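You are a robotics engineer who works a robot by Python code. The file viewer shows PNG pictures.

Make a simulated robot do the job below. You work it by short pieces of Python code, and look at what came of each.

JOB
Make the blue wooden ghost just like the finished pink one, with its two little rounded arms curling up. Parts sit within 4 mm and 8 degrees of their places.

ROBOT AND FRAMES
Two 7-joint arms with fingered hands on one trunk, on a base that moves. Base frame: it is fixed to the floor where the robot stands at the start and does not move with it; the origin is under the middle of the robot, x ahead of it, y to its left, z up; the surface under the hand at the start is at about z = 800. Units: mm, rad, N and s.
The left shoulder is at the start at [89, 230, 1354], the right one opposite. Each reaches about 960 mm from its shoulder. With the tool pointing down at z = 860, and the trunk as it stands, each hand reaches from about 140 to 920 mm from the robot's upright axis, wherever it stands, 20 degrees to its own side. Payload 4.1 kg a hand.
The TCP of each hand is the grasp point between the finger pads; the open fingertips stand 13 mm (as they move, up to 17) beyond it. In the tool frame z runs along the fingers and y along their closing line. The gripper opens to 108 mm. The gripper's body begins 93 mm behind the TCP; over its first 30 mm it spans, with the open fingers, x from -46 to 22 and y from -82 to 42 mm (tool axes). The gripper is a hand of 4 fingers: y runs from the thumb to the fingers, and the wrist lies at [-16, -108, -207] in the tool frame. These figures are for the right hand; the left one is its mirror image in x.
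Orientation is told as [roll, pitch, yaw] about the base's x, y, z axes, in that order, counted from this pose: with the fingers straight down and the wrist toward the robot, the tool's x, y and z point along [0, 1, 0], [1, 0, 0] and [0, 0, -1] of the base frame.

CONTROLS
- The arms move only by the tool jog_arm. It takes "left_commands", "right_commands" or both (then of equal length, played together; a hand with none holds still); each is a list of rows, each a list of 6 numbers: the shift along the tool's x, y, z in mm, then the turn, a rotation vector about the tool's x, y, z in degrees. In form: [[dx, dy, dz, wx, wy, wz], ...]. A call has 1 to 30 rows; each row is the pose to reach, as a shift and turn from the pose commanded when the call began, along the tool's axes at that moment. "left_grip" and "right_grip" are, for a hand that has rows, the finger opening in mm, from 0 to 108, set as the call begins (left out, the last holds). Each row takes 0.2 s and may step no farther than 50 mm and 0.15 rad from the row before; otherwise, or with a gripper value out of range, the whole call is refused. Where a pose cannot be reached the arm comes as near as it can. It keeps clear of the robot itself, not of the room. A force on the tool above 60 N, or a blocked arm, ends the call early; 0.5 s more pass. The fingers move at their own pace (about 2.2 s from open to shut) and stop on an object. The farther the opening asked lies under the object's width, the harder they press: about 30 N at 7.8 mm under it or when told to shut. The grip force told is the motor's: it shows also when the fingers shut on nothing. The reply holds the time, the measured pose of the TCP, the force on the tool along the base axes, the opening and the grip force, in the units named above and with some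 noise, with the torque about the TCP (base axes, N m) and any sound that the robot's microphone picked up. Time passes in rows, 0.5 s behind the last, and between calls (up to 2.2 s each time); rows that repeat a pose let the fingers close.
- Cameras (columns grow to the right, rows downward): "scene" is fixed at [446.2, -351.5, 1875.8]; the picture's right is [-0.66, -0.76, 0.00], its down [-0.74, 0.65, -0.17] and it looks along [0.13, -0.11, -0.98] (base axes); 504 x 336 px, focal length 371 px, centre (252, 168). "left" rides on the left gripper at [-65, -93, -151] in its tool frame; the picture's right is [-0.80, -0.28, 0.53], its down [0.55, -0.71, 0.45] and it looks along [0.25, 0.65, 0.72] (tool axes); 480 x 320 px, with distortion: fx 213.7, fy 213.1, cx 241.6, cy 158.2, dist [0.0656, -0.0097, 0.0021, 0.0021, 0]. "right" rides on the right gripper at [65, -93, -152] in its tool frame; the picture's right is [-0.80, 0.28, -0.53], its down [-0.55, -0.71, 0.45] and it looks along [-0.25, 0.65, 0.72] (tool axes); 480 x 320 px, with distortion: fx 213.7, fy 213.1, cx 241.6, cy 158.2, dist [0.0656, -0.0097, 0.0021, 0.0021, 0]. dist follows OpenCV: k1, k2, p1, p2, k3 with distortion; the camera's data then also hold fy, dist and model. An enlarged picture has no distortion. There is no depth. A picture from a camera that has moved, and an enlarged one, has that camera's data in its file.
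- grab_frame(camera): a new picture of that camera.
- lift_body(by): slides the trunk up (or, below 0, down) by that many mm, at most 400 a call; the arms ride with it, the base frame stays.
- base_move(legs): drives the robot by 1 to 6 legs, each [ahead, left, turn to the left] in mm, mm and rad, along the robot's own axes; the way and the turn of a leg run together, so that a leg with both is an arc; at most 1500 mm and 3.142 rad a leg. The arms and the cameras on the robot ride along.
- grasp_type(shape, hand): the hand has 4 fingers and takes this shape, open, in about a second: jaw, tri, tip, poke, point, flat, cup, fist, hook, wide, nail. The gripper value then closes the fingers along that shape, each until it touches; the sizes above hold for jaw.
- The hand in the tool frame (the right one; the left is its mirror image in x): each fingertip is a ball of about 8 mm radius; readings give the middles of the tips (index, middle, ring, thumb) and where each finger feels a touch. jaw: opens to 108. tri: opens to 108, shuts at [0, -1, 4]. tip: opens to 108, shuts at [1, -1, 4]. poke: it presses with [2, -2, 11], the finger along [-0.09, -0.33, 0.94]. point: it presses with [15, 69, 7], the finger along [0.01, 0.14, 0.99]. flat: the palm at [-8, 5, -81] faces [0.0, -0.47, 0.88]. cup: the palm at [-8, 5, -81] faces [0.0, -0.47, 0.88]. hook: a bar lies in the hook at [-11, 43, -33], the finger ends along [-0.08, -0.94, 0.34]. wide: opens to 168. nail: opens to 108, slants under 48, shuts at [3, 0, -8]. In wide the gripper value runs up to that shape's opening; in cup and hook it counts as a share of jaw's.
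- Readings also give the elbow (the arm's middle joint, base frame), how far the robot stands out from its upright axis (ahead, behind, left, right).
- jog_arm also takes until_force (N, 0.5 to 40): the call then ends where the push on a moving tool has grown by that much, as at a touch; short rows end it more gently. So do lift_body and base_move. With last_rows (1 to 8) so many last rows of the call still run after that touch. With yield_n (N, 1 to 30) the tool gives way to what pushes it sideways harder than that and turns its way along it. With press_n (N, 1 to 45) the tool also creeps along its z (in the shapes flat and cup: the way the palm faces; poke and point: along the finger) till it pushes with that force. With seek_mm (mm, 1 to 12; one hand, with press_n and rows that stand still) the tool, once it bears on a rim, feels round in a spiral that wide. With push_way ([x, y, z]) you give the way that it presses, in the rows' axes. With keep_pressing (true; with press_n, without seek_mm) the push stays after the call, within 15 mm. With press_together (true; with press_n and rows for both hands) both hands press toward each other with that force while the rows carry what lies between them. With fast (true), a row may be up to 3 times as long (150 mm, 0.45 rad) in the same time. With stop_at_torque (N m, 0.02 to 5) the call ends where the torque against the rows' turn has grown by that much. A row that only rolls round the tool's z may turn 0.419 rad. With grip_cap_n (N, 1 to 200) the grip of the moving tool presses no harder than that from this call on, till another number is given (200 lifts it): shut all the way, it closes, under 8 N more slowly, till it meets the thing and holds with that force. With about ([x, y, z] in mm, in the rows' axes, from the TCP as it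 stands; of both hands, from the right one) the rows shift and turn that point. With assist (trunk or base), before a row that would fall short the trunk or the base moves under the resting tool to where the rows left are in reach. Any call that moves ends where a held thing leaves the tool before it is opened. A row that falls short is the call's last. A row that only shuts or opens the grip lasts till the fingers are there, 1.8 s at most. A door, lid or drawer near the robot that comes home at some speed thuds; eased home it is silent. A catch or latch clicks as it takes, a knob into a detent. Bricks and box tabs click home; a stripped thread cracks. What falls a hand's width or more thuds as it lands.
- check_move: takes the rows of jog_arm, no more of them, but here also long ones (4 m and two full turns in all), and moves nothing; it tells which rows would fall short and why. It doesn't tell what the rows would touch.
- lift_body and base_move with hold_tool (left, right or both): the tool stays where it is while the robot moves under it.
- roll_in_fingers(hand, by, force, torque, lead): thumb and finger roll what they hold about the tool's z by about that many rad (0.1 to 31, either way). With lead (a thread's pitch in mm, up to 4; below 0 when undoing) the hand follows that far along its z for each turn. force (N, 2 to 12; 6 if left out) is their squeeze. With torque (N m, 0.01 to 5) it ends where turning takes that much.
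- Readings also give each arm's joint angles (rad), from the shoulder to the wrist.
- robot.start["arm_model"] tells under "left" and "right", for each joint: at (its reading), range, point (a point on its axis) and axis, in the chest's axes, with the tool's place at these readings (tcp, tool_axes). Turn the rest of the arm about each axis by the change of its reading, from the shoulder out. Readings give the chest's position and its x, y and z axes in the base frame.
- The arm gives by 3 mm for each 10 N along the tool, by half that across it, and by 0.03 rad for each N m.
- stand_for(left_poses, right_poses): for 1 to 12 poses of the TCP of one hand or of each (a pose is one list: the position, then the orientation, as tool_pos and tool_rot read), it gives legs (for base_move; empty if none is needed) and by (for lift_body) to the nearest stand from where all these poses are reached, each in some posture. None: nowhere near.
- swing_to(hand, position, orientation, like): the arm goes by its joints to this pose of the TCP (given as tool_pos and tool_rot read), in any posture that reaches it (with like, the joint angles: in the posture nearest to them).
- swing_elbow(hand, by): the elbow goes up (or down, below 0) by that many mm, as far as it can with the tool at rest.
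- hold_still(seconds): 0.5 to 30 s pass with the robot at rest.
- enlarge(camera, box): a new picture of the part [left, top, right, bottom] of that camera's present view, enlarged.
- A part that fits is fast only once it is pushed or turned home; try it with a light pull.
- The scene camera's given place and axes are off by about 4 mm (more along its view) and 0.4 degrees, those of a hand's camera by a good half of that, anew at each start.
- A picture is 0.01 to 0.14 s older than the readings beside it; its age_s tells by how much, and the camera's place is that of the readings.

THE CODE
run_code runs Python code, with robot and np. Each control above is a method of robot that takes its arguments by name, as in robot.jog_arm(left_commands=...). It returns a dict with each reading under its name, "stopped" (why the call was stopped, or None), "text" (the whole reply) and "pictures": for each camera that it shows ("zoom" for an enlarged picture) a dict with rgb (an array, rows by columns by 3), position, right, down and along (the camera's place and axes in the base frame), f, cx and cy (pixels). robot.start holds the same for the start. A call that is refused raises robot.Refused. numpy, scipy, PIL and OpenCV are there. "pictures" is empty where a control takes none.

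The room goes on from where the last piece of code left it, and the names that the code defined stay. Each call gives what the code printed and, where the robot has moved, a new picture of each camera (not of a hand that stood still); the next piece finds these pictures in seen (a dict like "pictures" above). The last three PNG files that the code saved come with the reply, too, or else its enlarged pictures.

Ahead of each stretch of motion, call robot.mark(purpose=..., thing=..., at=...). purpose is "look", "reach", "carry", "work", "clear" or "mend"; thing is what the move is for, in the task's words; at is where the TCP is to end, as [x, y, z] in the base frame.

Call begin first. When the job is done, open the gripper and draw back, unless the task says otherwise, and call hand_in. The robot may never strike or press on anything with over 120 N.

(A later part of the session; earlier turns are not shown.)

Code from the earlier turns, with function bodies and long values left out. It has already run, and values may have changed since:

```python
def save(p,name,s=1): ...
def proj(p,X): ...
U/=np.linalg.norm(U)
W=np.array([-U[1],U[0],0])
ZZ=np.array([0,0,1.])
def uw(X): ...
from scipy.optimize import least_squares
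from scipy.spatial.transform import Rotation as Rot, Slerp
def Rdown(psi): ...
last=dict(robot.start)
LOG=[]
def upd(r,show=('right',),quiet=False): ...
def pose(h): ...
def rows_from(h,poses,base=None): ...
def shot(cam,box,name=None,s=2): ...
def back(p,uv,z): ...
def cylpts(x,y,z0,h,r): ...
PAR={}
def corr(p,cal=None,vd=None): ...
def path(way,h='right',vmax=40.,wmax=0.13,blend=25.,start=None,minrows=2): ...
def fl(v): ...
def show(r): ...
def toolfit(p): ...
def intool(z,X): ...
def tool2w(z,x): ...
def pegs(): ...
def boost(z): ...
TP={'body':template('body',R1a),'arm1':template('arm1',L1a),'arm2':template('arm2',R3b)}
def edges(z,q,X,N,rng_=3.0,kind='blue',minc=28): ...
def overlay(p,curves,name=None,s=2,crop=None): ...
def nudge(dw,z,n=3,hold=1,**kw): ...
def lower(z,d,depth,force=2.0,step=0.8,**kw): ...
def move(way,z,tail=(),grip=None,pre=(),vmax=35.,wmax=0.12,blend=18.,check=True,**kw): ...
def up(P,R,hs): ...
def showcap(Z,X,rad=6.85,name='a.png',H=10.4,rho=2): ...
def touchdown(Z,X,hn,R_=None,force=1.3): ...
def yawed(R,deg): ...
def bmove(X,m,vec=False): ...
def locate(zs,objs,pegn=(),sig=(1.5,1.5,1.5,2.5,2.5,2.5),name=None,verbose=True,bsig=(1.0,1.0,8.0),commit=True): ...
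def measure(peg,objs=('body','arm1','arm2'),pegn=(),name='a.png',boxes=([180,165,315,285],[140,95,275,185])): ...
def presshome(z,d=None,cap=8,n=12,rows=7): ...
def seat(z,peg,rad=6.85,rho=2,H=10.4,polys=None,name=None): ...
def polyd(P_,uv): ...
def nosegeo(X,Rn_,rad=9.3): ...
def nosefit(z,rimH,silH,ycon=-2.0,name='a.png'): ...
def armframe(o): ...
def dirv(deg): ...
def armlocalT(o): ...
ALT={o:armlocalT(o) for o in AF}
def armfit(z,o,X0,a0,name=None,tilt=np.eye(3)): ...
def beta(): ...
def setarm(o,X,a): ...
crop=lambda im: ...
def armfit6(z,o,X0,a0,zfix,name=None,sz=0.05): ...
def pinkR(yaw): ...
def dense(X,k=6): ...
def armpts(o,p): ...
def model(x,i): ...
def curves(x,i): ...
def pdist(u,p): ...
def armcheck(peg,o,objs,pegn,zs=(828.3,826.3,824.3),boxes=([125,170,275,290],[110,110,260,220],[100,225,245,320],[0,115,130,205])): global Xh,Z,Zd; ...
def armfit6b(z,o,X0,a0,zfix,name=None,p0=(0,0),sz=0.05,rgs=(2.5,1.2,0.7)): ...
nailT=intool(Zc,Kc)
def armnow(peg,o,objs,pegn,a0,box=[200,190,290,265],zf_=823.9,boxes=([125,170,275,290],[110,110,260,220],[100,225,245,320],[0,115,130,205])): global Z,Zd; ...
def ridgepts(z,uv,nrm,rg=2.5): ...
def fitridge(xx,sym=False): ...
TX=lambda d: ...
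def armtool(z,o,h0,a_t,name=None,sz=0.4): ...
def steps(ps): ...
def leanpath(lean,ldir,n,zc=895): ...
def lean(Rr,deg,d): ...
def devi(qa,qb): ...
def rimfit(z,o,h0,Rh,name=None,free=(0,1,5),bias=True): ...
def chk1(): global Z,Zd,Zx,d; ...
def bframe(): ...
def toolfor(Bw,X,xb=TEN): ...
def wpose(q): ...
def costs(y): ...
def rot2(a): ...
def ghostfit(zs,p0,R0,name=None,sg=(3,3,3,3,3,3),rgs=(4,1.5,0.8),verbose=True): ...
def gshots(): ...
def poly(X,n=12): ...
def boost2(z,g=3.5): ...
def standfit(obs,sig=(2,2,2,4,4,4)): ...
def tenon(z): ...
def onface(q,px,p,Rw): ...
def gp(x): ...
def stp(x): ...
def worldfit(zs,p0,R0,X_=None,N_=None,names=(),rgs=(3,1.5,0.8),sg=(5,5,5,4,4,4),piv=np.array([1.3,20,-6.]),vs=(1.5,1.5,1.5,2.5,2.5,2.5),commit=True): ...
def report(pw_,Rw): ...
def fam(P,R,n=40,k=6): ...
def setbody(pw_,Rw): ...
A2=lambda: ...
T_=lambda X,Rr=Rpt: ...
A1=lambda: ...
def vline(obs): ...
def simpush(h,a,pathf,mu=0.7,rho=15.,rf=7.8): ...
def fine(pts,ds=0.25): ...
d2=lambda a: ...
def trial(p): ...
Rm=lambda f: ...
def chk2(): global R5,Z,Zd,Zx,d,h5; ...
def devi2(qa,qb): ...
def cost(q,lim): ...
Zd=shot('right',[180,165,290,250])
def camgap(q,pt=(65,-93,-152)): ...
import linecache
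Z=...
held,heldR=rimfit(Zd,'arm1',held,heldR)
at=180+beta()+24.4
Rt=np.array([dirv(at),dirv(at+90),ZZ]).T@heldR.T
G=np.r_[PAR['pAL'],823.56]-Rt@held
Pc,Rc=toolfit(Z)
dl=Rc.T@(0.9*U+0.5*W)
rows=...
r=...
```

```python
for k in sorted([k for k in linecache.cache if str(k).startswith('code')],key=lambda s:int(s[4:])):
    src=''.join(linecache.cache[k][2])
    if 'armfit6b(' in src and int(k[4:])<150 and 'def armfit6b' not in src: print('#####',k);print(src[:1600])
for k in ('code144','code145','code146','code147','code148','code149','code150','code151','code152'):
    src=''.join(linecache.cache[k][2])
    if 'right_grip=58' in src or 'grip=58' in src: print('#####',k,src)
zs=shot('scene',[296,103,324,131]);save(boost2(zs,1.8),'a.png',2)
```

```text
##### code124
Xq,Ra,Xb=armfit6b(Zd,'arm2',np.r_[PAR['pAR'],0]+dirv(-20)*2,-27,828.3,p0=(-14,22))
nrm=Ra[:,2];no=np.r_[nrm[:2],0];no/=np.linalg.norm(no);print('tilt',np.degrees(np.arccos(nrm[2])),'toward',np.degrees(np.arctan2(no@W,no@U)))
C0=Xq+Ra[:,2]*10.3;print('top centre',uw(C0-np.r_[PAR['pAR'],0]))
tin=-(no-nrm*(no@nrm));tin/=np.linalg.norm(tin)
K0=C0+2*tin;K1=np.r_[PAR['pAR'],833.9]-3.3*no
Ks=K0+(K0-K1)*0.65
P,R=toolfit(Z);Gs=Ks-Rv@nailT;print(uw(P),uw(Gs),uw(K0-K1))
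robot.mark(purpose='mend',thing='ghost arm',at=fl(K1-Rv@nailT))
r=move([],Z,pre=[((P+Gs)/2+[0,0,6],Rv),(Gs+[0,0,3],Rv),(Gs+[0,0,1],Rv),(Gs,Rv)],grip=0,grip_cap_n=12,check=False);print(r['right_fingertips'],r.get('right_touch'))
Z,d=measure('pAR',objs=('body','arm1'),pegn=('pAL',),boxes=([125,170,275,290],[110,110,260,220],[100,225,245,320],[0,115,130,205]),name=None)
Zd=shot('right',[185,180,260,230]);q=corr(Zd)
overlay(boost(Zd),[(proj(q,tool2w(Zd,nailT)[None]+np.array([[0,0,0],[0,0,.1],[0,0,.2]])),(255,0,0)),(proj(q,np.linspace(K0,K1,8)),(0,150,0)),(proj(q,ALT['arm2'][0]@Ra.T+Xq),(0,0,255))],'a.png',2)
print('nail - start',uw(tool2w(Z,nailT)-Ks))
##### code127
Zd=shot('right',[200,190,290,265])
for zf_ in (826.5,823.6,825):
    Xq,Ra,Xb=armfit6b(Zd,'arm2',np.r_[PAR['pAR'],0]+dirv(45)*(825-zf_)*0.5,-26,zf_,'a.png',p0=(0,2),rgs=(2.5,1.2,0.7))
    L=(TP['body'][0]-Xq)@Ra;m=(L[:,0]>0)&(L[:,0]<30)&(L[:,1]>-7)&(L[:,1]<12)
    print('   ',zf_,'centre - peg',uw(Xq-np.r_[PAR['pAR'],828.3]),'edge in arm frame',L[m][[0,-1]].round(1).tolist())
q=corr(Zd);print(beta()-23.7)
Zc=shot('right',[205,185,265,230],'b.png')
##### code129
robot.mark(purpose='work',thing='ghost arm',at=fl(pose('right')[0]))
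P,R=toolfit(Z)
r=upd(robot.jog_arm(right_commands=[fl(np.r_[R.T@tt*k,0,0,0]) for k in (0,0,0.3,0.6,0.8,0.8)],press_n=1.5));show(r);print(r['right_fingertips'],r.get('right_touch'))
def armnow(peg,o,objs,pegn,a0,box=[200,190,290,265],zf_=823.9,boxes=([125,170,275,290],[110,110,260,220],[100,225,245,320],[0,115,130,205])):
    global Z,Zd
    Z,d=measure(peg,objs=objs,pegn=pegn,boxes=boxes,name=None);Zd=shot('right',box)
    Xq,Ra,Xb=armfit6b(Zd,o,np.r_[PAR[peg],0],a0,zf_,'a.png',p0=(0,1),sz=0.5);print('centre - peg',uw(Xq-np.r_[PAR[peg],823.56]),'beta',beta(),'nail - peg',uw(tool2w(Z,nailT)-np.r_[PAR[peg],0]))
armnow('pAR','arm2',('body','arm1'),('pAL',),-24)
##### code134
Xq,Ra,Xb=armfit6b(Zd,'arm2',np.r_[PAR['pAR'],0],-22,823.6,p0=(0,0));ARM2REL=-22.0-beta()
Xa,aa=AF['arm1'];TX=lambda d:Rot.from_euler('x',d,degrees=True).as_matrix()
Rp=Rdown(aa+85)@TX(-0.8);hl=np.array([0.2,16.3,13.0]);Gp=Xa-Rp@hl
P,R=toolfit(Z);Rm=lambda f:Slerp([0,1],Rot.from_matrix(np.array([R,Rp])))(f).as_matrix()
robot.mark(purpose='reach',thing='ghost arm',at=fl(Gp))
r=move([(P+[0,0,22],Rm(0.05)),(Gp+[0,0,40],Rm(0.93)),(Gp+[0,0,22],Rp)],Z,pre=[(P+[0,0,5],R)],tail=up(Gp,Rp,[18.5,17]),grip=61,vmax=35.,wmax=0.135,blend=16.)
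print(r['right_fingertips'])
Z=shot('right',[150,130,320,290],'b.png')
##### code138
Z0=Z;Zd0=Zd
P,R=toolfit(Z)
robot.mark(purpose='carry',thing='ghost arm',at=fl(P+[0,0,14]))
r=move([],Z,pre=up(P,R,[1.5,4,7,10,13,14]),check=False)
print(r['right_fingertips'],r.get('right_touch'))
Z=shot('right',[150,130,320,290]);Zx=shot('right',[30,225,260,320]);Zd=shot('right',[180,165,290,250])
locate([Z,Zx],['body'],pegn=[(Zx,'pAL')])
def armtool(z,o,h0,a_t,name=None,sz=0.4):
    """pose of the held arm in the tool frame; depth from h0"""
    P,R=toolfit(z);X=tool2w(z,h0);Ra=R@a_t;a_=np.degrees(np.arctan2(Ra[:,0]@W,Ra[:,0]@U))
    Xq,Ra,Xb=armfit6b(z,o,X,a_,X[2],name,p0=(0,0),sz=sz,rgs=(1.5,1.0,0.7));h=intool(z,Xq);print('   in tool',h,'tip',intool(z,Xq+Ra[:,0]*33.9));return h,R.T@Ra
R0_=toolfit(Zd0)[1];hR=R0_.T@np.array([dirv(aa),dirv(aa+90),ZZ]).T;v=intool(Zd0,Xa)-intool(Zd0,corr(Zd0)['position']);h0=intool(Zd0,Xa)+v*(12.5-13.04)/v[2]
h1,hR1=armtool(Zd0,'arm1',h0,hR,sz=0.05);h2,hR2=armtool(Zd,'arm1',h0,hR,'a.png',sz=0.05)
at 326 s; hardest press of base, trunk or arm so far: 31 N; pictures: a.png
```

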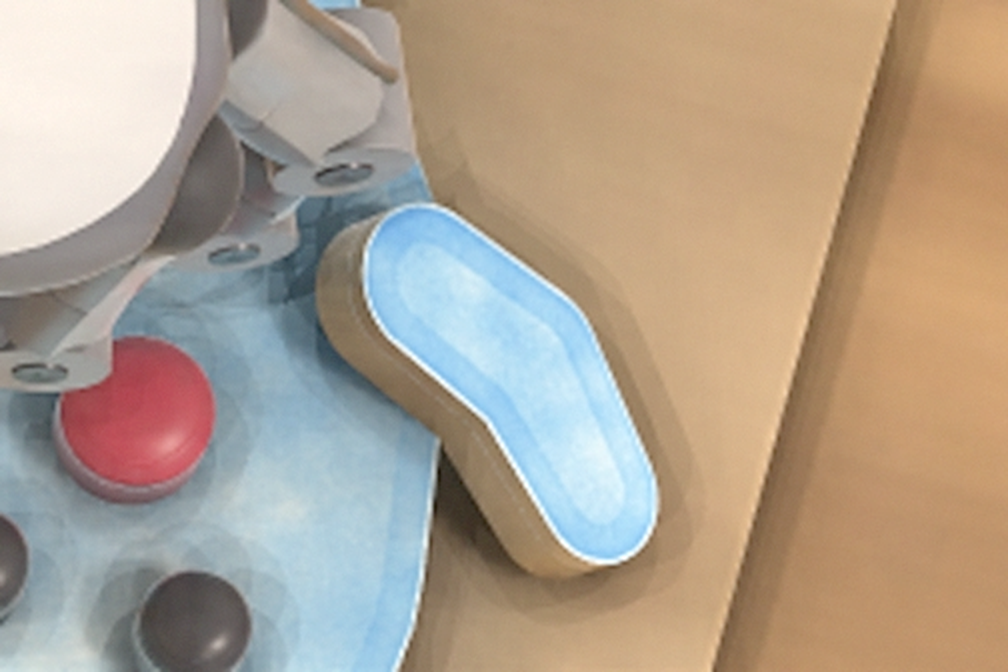

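```python
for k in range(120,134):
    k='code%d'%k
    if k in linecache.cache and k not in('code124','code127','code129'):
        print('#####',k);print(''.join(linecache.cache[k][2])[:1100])
print(nailT)
locate([shot('scene',[270,78,330,148])],['body'],commit=False) if False else None
for zf_ in (826.5,828.3,830):
    Xq,Ra,Xb=armfit6b(zs,'arm2',np.r_[PAR['pAR'],0]+dirv(-20)*2,-27,zf_,'a.png',p0=(-14,22),rgs=(4,2,1))
    L=(TP['body'][0]-Xq)@Ra;m=(L[:,0]>0)&(L[:,0]<30)&(L[:,1]>-7)&(L[:,1]<12)
    print('   ',zf_,'centre - peg',uw(Xq-np.r_[PAR['pAR'],828.3]),'edge in arm frame',L[m][[0,-1]].round(1).tolist(),'lowest',Xb[:,2].min())
```

```text
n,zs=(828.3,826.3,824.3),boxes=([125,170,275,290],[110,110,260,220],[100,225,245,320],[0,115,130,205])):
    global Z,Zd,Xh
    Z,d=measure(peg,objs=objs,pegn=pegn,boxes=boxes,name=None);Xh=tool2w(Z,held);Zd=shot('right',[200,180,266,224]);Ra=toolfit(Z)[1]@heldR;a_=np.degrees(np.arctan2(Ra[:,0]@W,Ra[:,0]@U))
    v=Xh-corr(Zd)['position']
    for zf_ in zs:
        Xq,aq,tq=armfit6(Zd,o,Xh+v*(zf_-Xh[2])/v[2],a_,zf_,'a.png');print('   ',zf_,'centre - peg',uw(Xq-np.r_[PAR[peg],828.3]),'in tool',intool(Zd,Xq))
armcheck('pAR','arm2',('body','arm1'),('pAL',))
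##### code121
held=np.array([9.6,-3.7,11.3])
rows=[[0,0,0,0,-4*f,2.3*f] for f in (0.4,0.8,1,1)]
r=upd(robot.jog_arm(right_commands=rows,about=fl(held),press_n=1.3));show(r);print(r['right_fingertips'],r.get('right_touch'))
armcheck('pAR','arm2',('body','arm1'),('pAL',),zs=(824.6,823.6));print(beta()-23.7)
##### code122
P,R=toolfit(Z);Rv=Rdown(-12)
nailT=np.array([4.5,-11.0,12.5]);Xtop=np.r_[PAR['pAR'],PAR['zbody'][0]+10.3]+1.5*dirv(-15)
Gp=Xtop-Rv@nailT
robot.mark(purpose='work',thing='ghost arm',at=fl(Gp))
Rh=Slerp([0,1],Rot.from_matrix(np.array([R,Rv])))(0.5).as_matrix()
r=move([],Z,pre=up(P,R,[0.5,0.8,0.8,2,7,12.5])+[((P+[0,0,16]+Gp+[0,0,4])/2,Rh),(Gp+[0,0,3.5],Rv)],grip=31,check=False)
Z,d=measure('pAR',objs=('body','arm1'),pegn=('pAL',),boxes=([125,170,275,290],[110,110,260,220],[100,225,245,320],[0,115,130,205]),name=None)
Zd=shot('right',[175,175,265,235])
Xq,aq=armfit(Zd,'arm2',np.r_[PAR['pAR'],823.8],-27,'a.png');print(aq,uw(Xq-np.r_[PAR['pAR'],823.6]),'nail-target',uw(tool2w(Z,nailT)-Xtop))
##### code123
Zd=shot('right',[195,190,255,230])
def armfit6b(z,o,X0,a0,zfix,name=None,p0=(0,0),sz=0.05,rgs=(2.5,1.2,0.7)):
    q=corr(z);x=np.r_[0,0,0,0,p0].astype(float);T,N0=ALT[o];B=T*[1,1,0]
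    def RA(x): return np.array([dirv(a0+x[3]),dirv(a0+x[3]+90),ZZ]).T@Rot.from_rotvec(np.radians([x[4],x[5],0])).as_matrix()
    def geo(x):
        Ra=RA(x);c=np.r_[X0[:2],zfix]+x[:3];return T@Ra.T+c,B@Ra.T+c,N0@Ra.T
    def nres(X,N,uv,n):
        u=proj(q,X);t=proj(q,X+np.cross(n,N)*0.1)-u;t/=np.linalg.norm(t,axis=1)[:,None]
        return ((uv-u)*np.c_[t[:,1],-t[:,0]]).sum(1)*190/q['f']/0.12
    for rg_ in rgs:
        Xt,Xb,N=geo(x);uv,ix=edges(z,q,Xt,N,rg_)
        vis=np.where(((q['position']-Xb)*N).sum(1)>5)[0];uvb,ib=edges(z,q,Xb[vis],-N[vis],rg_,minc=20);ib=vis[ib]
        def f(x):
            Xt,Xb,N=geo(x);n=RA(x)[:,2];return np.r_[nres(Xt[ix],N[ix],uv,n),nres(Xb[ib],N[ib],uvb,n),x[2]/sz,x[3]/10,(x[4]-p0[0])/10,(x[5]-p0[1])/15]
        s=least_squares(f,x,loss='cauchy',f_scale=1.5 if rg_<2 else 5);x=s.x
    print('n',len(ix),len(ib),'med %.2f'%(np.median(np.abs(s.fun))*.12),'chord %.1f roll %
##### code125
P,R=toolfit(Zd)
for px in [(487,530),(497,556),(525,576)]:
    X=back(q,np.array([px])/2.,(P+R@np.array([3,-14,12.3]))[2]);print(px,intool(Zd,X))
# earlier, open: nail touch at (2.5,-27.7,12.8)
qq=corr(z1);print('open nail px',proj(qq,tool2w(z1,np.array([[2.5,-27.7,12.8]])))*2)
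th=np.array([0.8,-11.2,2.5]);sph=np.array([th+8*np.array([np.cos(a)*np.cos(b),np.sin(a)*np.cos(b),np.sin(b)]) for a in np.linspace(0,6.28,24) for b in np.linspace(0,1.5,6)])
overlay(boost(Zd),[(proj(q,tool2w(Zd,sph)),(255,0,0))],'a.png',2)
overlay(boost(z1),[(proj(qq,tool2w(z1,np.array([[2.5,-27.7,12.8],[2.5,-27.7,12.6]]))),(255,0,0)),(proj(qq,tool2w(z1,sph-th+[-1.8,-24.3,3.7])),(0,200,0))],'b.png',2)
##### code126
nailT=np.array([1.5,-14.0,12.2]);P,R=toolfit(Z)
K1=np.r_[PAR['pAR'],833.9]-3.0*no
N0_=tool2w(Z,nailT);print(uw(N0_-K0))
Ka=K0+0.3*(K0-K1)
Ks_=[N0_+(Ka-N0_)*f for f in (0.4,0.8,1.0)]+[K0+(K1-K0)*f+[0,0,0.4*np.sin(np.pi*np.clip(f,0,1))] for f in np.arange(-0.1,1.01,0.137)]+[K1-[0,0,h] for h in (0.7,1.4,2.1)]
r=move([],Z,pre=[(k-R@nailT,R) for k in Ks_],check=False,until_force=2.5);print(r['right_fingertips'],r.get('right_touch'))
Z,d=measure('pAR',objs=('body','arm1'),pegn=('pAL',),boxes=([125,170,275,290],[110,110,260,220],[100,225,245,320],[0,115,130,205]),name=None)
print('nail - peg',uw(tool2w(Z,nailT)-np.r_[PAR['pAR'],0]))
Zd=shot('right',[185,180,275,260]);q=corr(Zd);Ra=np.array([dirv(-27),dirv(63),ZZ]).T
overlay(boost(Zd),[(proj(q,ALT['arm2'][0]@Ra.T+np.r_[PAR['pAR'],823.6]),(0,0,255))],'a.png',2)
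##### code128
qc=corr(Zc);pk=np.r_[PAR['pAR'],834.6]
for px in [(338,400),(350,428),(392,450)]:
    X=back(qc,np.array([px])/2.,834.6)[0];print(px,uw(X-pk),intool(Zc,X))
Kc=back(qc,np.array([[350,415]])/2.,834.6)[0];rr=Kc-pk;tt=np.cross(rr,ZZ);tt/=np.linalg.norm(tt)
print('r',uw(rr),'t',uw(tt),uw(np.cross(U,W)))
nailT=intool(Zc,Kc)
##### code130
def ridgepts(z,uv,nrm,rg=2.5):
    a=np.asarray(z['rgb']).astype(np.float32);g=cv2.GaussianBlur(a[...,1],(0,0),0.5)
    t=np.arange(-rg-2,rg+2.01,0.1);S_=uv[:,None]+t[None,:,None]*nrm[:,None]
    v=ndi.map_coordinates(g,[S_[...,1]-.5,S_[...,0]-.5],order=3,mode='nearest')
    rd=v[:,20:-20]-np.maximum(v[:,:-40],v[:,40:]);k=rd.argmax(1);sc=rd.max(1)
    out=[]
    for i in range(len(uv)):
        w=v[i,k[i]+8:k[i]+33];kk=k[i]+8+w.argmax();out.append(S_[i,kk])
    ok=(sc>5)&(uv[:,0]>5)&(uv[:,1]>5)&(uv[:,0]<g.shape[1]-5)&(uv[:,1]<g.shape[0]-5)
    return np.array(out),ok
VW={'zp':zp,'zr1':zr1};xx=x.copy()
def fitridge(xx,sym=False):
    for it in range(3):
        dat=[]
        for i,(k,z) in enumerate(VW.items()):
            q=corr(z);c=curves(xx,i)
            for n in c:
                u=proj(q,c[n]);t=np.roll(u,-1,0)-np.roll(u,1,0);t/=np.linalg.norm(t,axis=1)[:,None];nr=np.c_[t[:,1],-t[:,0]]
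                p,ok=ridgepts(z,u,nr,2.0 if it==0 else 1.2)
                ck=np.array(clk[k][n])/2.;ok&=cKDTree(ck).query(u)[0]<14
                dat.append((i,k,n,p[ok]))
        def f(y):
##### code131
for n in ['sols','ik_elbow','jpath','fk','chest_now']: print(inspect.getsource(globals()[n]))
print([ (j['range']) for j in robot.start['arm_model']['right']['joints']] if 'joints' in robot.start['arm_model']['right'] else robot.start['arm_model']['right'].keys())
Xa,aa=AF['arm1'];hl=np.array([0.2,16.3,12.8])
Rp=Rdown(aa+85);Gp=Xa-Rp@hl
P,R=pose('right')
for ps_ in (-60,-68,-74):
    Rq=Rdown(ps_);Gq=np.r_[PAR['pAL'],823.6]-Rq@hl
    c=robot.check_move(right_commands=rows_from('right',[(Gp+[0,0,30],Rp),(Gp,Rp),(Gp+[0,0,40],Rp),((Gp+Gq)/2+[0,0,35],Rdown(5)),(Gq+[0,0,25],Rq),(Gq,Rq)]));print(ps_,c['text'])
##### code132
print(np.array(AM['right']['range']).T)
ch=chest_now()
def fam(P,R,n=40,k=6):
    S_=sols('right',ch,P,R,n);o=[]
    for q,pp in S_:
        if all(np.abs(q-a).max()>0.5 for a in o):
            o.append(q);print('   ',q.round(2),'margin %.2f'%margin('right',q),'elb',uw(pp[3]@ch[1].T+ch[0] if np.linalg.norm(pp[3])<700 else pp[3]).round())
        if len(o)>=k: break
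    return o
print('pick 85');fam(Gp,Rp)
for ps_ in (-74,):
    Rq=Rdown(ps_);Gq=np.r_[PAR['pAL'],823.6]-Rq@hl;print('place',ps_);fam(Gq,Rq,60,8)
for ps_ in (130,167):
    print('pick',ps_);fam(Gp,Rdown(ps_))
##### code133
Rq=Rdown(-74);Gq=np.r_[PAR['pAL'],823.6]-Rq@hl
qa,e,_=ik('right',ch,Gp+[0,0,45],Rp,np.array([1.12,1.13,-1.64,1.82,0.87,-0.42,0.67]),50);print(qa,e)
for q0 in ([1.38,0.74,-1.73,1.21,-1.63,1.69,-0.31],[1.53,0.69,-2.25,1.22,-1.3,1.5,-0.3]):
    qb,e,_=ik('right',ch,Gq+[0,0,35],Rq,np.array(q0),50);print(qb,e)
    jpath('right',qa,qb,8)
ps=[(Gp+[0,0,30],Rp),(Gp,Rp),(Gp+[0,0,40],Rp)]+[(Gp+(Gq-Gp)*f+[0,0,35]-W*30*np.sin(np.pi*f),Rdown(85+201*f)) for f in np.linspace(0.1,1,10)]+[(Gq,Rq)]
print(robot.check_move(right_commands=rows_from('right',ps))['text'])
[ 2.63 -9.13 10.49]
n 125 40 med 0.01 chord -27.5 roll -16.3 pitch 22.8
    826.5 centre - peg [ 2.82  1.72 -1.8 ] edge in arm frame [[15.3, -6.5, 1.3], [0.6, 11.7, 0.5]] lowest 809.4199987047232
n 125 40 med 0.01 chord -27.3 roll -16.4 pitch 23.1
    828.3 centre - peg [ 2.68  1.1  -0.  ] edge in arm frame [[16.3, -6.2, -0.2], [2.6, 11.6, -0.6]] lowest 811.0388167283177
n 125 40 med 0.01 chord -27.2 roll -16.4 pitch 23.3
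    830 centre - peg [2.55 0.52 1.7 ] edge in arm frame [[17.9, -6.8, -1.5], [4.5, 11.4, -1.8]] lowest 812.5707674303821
at 326 s; hardest press of base, trunk or arm so far: 31 N; pictures: a.png
```

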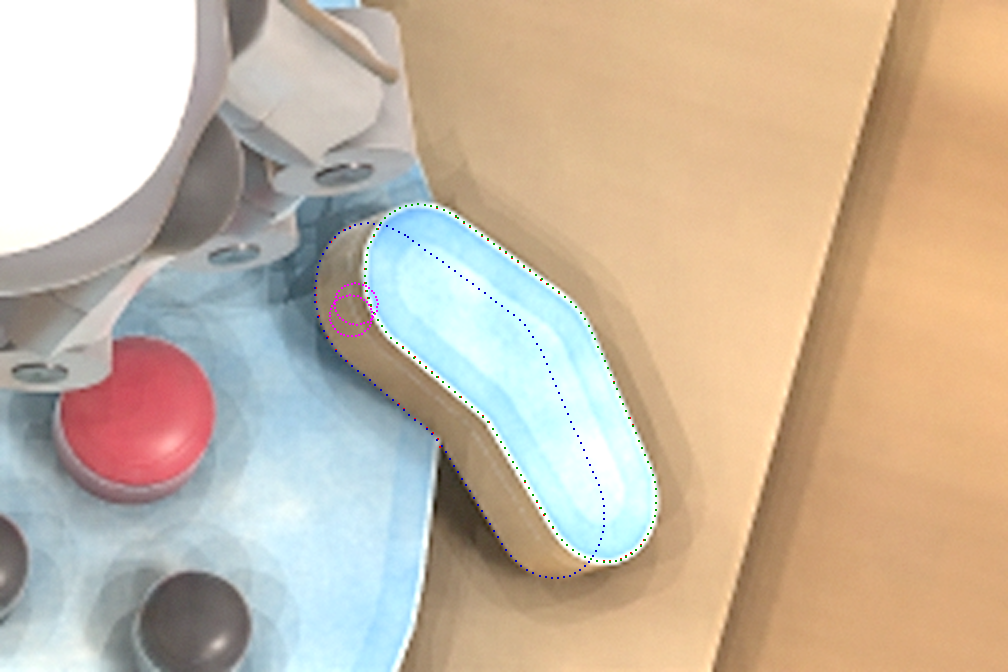

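```python
for L in LOG:
    t_=L.get('right_touch')
    if t_ and t_[3] and t_[3][2]>11: print(L['right_shape'],L['right_gripper_width'],t_[3],(np.array(t_[3])-L['right_fingertips'][3]).round(1))
Xq,Ra,Xb=armfit6b(zs,'arm2',np.r_[PAR['pAR'],0]+dirv(-20)*2,-27,827.7,p0=(-14,22),rgs=(4,2,1))
nrm=Ra[:,2];no=np.r_[nrm[:2],0];no/=np.linalg.norm(no);print('tilt',np.degrees(np.arccos(nrm[2])),'toward',np.degrees(np.arctan2(no@W,no@U)))
C0=Xq+nrm*10.3;tin=-(no-nrm*(no@nrm));tin/=np.linalg.norm(tin)
K0=C0+1.5*tin;K1=np.r_[PAR['pAR'],833.9]-3.0*no;print(uw(K0-np.r_[PAR['pAR'],0]))
Rv=Rdown(-82)@TX(-6);nailT=np.array([-3.9,-39.0,3.1])+[3.0,-4.2,9.8]
Ks=K0+0.5*(K0-K1)+[0,0,4];Gs=Ks-Rv@nailT
Pc,Rc=toolfit(Z)
pre=up(Pc,Rc,[0.8,2,2.8,3.2,6,12])
ps=pre+path([(Pc+[0,0,30]+5*U,Rc),(Gs+[0,0,10]-12*U,Rv),(Gs,Rv)],'right',25,0.1,10,start=pre[-1])
rows=rows_from('right',ps,(Pc,Rc));print(np.array(rows).round(1))
for p_,r_ in ps[4:]: print(uw(p_+r_@nailT).round(1))
print(robot.check_move(right_commands=rows)['text'])
```

```text
tri 33.7 [2.5, -27.7, 12.8] [ 4.3 -3.4  9.1]
tri 60.5 [0.0, -42.9, 13.1] [ 3.6 -4.9 10.3]
tri 61.8 [-0.5, -44.2, 13.4] [ 3.4 -4.7 10.3]
n 125 40 med 0.01 chord -27.4 roll -16.4 pitch 23.0
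tilt 28.215670526271282 toward 8.081879894615474
[  6.24   1.81 837.49]
[[ -0.    0.   -0.8   0.    0.    0. ]
 [ -0.    0.1  -2.    0.    0.    0. ]
 [ -0.    0.2  -2.8   0.    0.    0. ]
 [ -0.    0.2  -3.2   0.    0.    0. ]
 [ -0.    0.3  -6.    0.    0.    0. ]
 [ -0.1   0.7 -12.    0.    0.    0. ]
 [ -0.6   2.4 -17.2  -0.   -0.    0. ]
 [ -2.8  10.8 -28.5  -0.1  -0.    0.6]
 [ -7.7  31.5 -30.1  -0.7  -0.2   3. ]
 [-12.8  53.2 -30.5  -1.3  -0.3   5.7]
 [-17.9  74.8 -30.9  -1.9  -0.5   8.3]
 [-23.   96.3 -30.9  -2.4  -0.7  10.9]
 [-27.1 109.7 -24.5  -2.6  -0.7  11.7]
 [-28.5 113.6 -20.7  -2.6  -0.7  11.7]]
[-210.6  885.   823.8]
[-210.6  885.   829.8]
[-209.1  885.   835.2]
[-201.3  886.   846.8]
[-180.6  890.1  849.2]
[-159.   894.5  850.4]
[-137.3  898.9  851.7]
[-115.6  903.3  852.6]
[-101.2  904.7  846.8]
[-97.  904.7 843.3]
every row is in reach
right fingertips at the last pose, as now bent (base frame): [[550.0, -743.0, 854.0], [535.0, -730.0, 854.0], [554.0, -689.0, 925.0], [585.0, -694.0, 848.0]]
at 326 s; hardest press of base, trunk or arm so far: 31 N; pictures: scene
```

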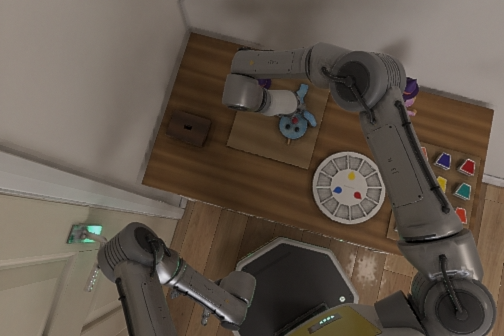

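```python
robot.mark(purpose='mend',thing='right arm of the ghost, tipped on its peg: reach for its shoulder',at=fl(Gs))
r=upd(robot.jog_arm(right_commands=rows,right_grip=61));show(r)
Z=shot('right',[60,130,330,310],'a.png')
zs=shot('scene',[265,85,345,150]);save(boost2(zs,1.8),'b.png',2)
```

```text
t 330.9 stopped: None
  right uwz [-57.47 908.58 855.  ] rp [-0.17 -6.42] psi -81.6 F [-0.22  0.39 -0.6 ] M [-0.   -0.02  0.03] w 60.8 gf 0.1
   q [ 1.56  0.85 -2.19  1.41 -1.37  1.49 -0.19] elb [  44.  874. 1294.]
  extra {"right joints allow a turn about the tool's z of": [3.491, -2.793], 'hardest press of base, trunk or arm so far': '31 N', 'stops so far': 2}
   cam-tool uwz [-57.01 907.93 855.  ] rp [-0.21 -6.37] psi -81.47 tips [9.8, 38.1, 3.8] [-4.4, -37.9, 2.9]
at 331 s; hardest press of base, trunk or arm so far: 31 N; pictures: scene, right, a.png, b.png
```

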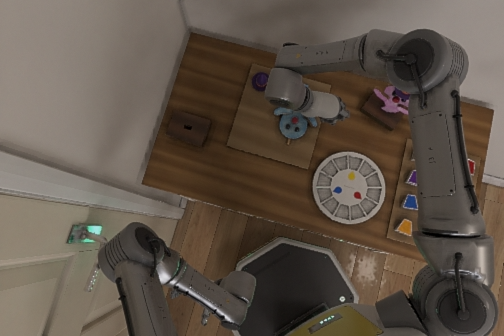

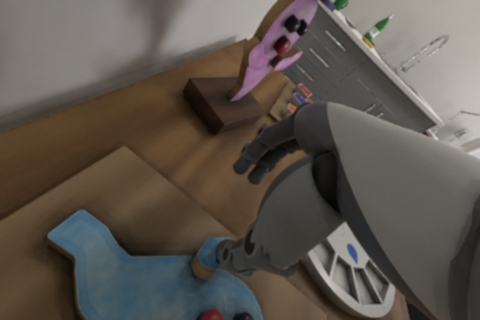

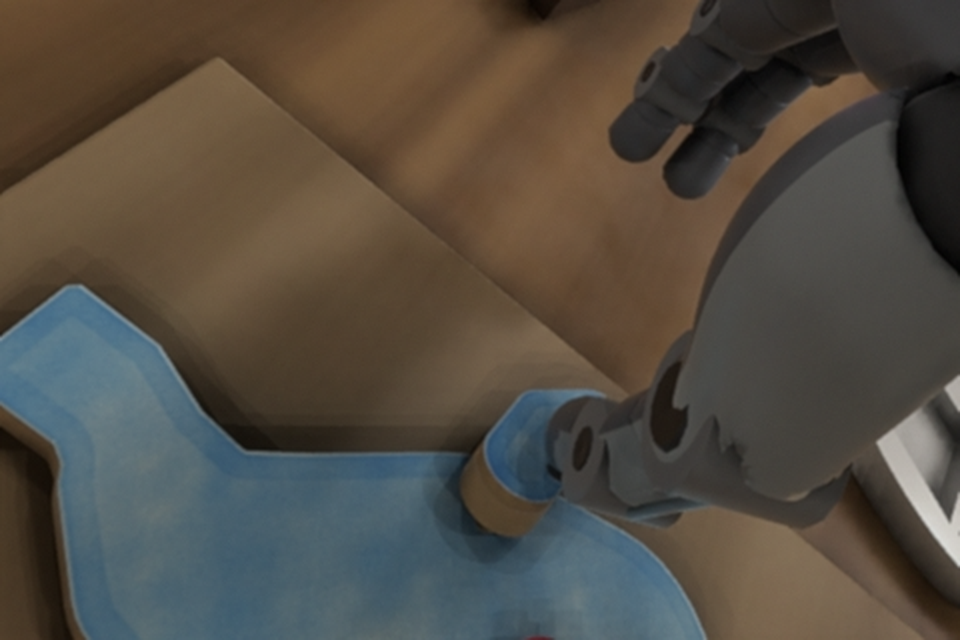

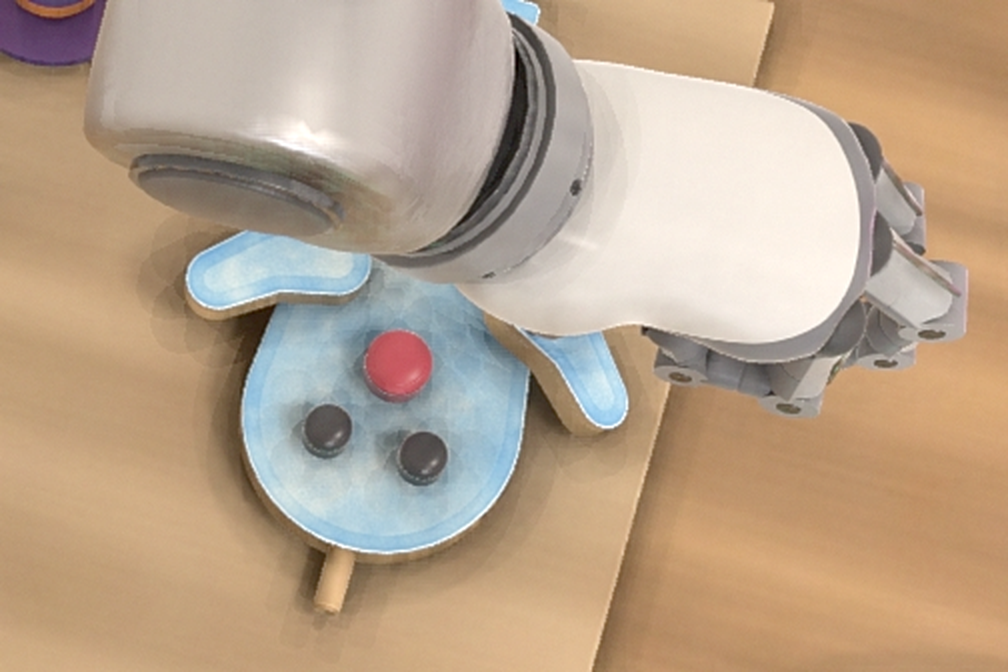

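```python
Z=shot('right',[40,180,280,320]);locate([Z],['body'],sig=(2.5,2.5,2.5,5,5,5),name='b.png')
Zd=shot('right',[180,225,250,290]);q=corr(Zd)
Xq2,Ra2,Xb=armfit6b(Zd,'arm2',Xq,-27.4,827.7,None,p0=(-16.4,23),sz=1.0,rgs=(3,1.5,1))
print('centre-peg',uw(Xq2-np.r_[PAR['pAR'],828.3]),uw(Xq-np.r_[PAR['pAR'],828.3]))
th=np.array(last['right_fingertips'][3]);nailT=np.array([-4.1,-38.6,3.0])+[3.5,-4.7,10.2]
Nw=tool2w(Zd,nailT);print('nail-K0',uw(Nw-K0))
overlay(boost(Zd),[(proj(q,Nw[None]+np.array([[0,0,0],[0,0,.1],[0,0,.2]])),(255,0,0)),(proj(q,np.linspace(K0,K1,8)),(0,150,0)),(proj(q,ALT['arm2'][0]@Ra2.T+Xq2),(0,0,255)),(proj(q,cylpts(*PAR['pAR'],PAR['zbody'][0],*PAR['peg'])[::2]),(255,0,255))],'a.png',2)
```

```text
locate: n {'body': 221} rms mm 0.08 d [ 0.01 -1.87 -0.85  0.32  0.21  1.52] bias -0.25 body moved [-0.04 -0.17] mrad 3.0
n 77 30 med 0.04 chord -29.4 roll -20.9 pitch 20.8
centre-peg [ 3.97  0.77 -1.16] [ 2.84  1.41 -0.6 ]
nail-K0 [ 4.02 -1.01  1.11]
at 331 s; hardest press of base, trunk or arm so far: 31 N; pictures: b.png, a.png
```

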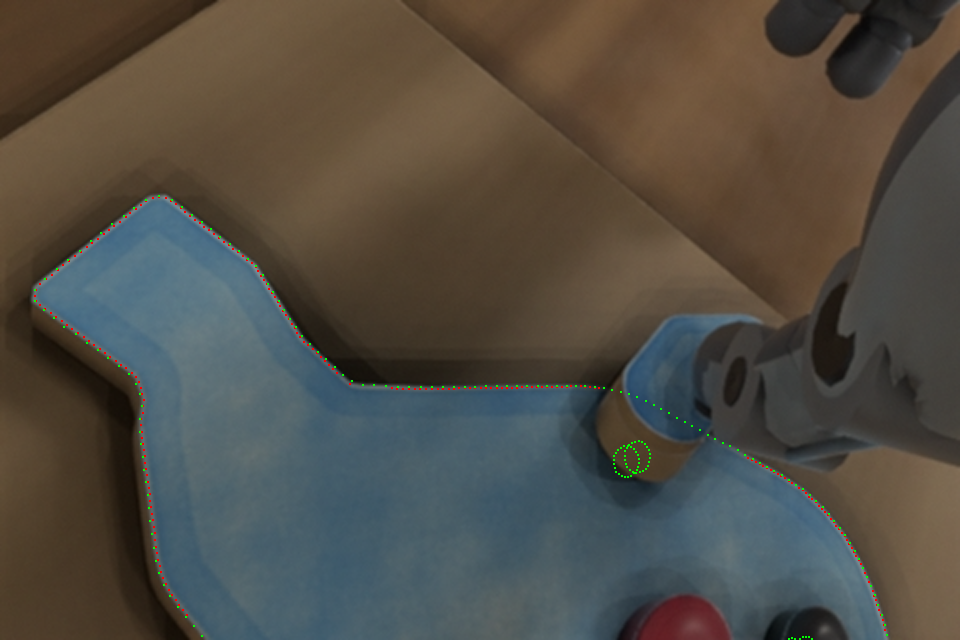

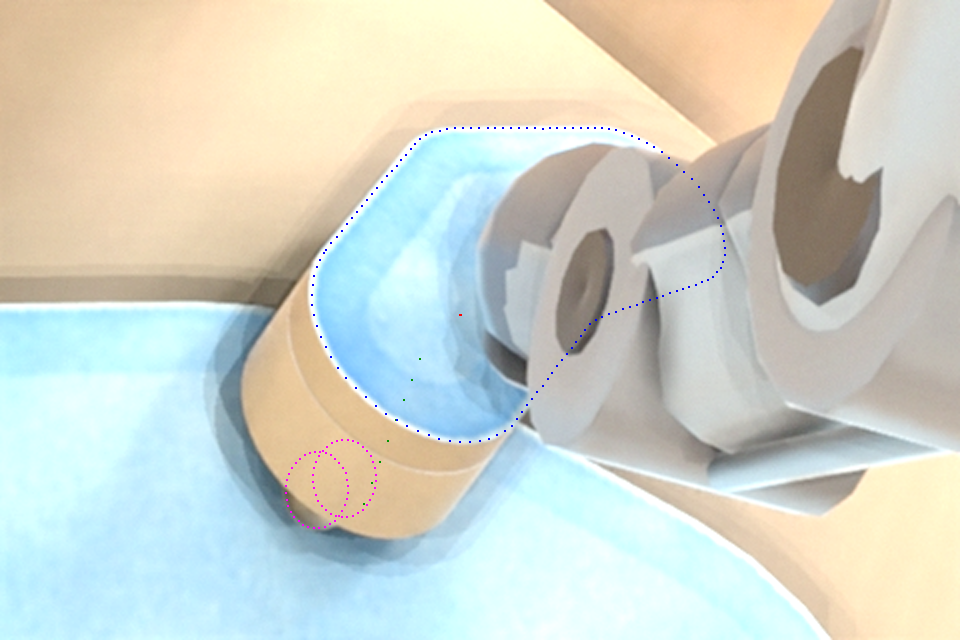

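```python
Pc,Rc=toolfit(Zd);cam_t=intool(Zd,q['position'])
for px in [(487,338),(497,365),(524,385),(505,362)]:
    v=intool(Zd,back(q,np.array([px])/2.,838.)[0])-cam_t
    print(px,[(cam_t+v*(z_-cam_t[2])/v[2]).round(1).tolist() for z_ in (9,11,12.8)])
sph=np.array([th+8*np.array([np.cos(a)*np.cos(b),np.sin(a)*np.cos(b),np.sin(b)]) for a in np.linspace(0,6.28,24) for b in np.linspace(0,1.5,6)])
Sw=tool2w(Zd,sph);print('ball gap',((Sw-C0)@nrm).min(),uw(Sw[((Sw-C0)@nrm).argmin()]-K0),uw(Pc))
overlay(boost(Zd),[(proj(q,Sw),(255,0,0))],'a.png',2)
```

```text
(487, 338) [[-1.6, -45.1, 9.0], [-2.4, -44.5, 11.0], [-3.1, -44.0, 12.8]]
(497, 365) [[-3.0, -46.5, 9.0], [-3.9, -45.9, 11.0], [-4.7, -45.4, 12.8]]
(524, 385) [[-5.6, -46.8, 9.0], [-6.5, -46.3, 11.0], [-7.3, -45.8, 12.8]]
(505, 362) [[-3.6, -46.0, 9.0], [-4.4, -45.4, 11.0], [-5.2, -44.9, 12.8]]
ball gap 6.380173327181736 [ 4.61 -5.11  5.17] [-56.55 909.29 856.55]
at 331 s; hardest press of base, trunk or arm so far: 31 N; pictures: a.png
```

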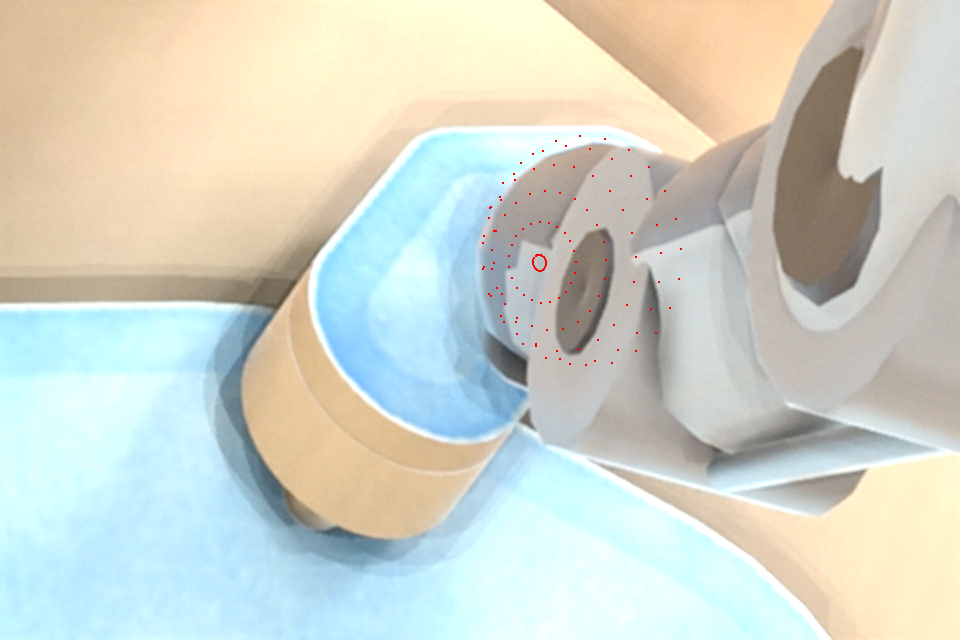

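```python
nailT=np.array([-2.6,-43.6,12.9]);N0_=tool2w(Zd,nailT);print(uw(N0_-K0))
Ka=K0+0.2*(K0-K1)+0.3*no
Ks_=[N0_+(Ka-N0_)*f for f in (0.5,1.0)]+[K0+(K1-K0)*f+[0,0,0.3*np.sin(np.pi*np.clip(f,0,1))] for f in np.arange(-0.05,1.01,0.15)]+[K1-[0,0,h] for h in (0.7,1.4,2.1,2.8)]
robot.mark(purpose='mend',thing='right arm of the ghost: press its shoulder back onto the peg',at=fl(K1-Rc@nailT))
r=move([],Zd,pre=[(k-Rc@nailT,Rc) for k in Ks_],check=False,until_force=2.5)
Z=shot('right',[40,170,280,320]);locate([Z],['body'],sig=(2.5,2.5,2.5,5,5,5))
print('nail - peg',uw(tool2w(Z,nailT)-np.r_[PAR['pAR'],0]))
Zd=shot('right',[180,205,270,290]);q=corr(Zd);a_=beta()-24.4;Rf=np.array([dirv(a_),dirv(a_+90),ZZ]).T
overlay(boost(Zd),[(proj(q,ALT['arm2'][0]@Rf.T+np.r_[PAR['pAR'],823.6]),(0,0,255))],'a.png',2)
zs=shot('scene',[270,100,330,145]);overlay(boost2(zs,1.6),[(proj(corr(zs),ALT['arm2'][0]@Rf.T+np.r_[PAR['pAR'],823.6]),(255,0,0))],'b.png',2)
```

```text
[ 3.99 -3.04  1.38]
t 333.2 stopped: stopped in row 9 (right hand): the force on the tool changed by as much as was asked; the commanded pose now lies on the row's line, as far along as the tool got
  right uwz [-66.96 912.45 854.2 ] rp [-0.11 -6.13] psi -81.6 F [-0.62  1.04  3.3 ] M [-0.01  0.14 -0.02] w 64.1 gf 0.3
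   q [ 1.56  0.83 -2.18  1.37 -1.36  1.5  -0.21] elb [  42.  872. 1287.]
  extra {'right_touch': [None, None, None, [-1.6, -45.0, 12.8]], "right joints allow a turn about the tool's z of": [3.491, -2.967], 'hardest press of base, trunk or arm so far': '31 N', 'stops so far': 2, 'stopped in row 9 (right hand)': "the force on the tool changed by as much as was asked; the commanded pose now lies on the row's line, as far along as the tool got"}
   cam-tool uwz [-68.39 912.06 853.39] rp [-0.13 -6.05] psi -81.52 tips [9.8, 38.1, 3.8] [-4.4, -39.6, 2.7]
locate: n {'body': 235} rms mm 0.10 d [ 0.89 -2.54  0.28  0.24 -0.31 -0.41] bias -0.24 body moved [-0.24 -0.07] mrad 0.1
nail - peg [  0.6    2.63 837.6 ]
at 333 s; hardest press of base, trunk or arm so far: 31 N; pictures: scene, right, a.png, b.png
```

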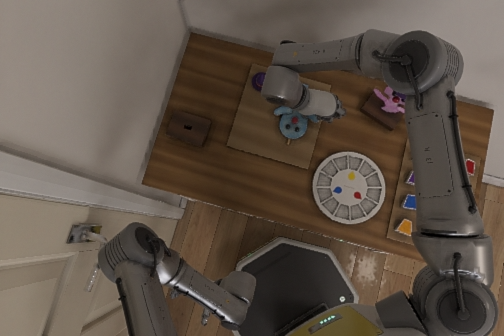

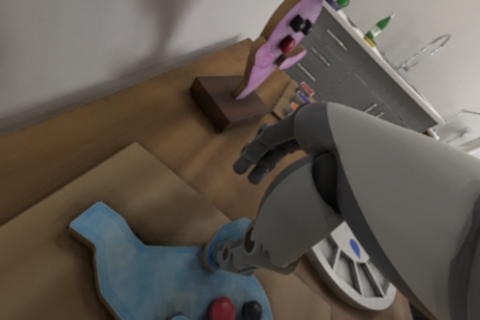

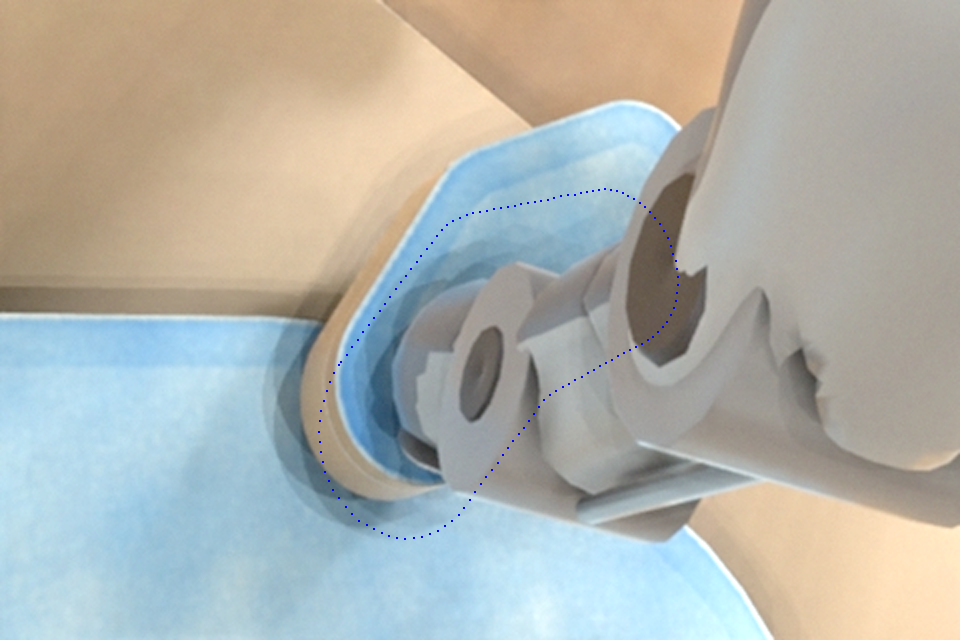

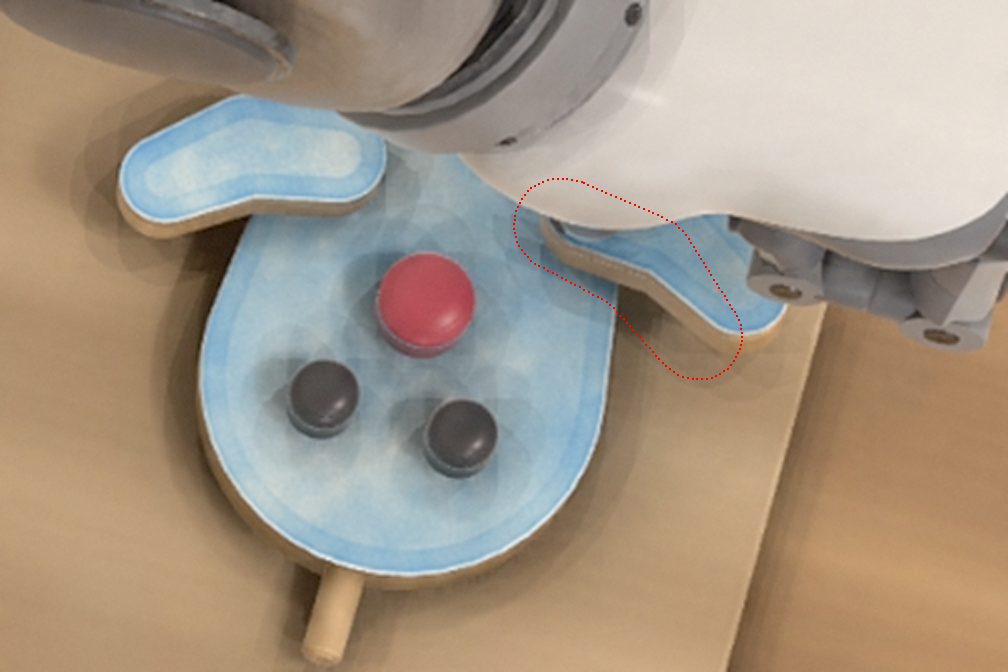

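```python
def fit2(zs_,o,X0,a0,p0,names=(),rgs=(3,1.5,0.8),sz=3):
    T,N0=ALT[o];B=T*[1,1,0];x=np.r_[0,0,0,0,p0].astype(float)
    def RA(x): return np.array([dirv(a0+x[3]),dirv(a0+x[3]+90),ZZ]).T@Rot.from_rotvec(np.radians([x[4],x[5],0])).as_matrix()
    def geo(x): Ra=RA(x);c=X0+x[:3];return T@Ra.T+c,B@Ra.T+c,N0@Ra.T
    def nres(q,X,N,uv,n):
        u=proj(q,X);t=proj(q,X+np.cross(n,N)*0.1)-u;t/=np.linalg.norm(t,axis=1)[:,None]
        return ((uv-u)*np.c_[t[:,1],-t[:,0]]).sum(1)*((X-q['position'])@q['along'])/q['f']/0.15
    for rg_ in rgs:
        Xt,Xb,N=geo(x);dat=[]
        for z in zs_:
            q=corr(z);uv,ix=edges(z,q,Xt,N,rg_);dat.append((z,q,uv,ix))
        def f(x):
            Xt,Xb,N=geo(x);n=RA(x)[:,2];return np.concatenate([nres(q,Xt[ix],N[ix],uv,n) for z,q,uv,ix in dat if len(ix)]+[[x[2]/sz,x[3]/10,(x[4]-p0[0])/15,(x[5]-p0[1])/15]])
        s=least_squares(f,x,loss='cauchy',f_scale=1.5 if rg_<2 else 5);x=s.x
    print('n',[len(d[3]) for d in dat],'med %.2f'%(np.median(np.abs(s.fun))*.15),'chord %.1f roll %.1f pitch %.1f'%(a0+x[3],x[4],x[5]))
    Xt,Xb,N=geo(x)
    for (z,q,uv,ix),nm in zip(dat,names): overlay(boost2(z,1.6),[(uv,(255,0,0)),(proj(q,Xt),(0,160,0)),(proj(q,Xb),(0,0,200)),(proj(q,cylpts(*PAR['pAR'],PAR['zbody'][0],*PAR['peg'])[::2]),(255,0,255))],nm,2)
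    return X0+x[:3],RA(x)
zs0=shot('scene',[270,100,330,145]);zs=shot('scene',[298,106,322,126])
Xb_,Nb_=TP['body'];qs=corr(zs0);uv,ix=edges(zs0,qs,Xb_,Nb_,1.5)
e_=((back(qs,uv,Xb_[0,2])-Xb_[ix])*Nb_[ix]).sum(1);sol=np.linalg.lstsq(np.c_[Nb_[ix][:,:2],np.ones(len(ix))],e_,rcond=None)[0];print('scene offset of body',uw(np.r_[sol[:2],0]),sol[2])
zs['position']=np.array(zs['position'])-np.r_[sol[:2],0]
pk=np.r_[PAR['pAR'],828.3]
Xq,Ra=fit2([Zd,zs],'arm2',pk+3.5*U+1.5*W,-17,(-8,10),names=('a.png','b.png'));print('centre-peg',uw(Xq-pk))
Nw=tool2w(Z,nailT+[0,-1.2,0]);print('nail in arm frame',((Nw-Xq)@Ra).round(1))
```

```text
scene offset of body [1.21 1.39 0.  ] -0.22019418959620726
n [75, 53] med 0.10 chord -17.6 roll 20.2 pitch 1.7
centre-peg [ 3.93  5.84 -2.89]
nail in arm frame [-3.6 -0.2 12.8]
at 333 s; hardest press of base, trunk or arm so far: 31 N; pictures: a.png, b.png
```

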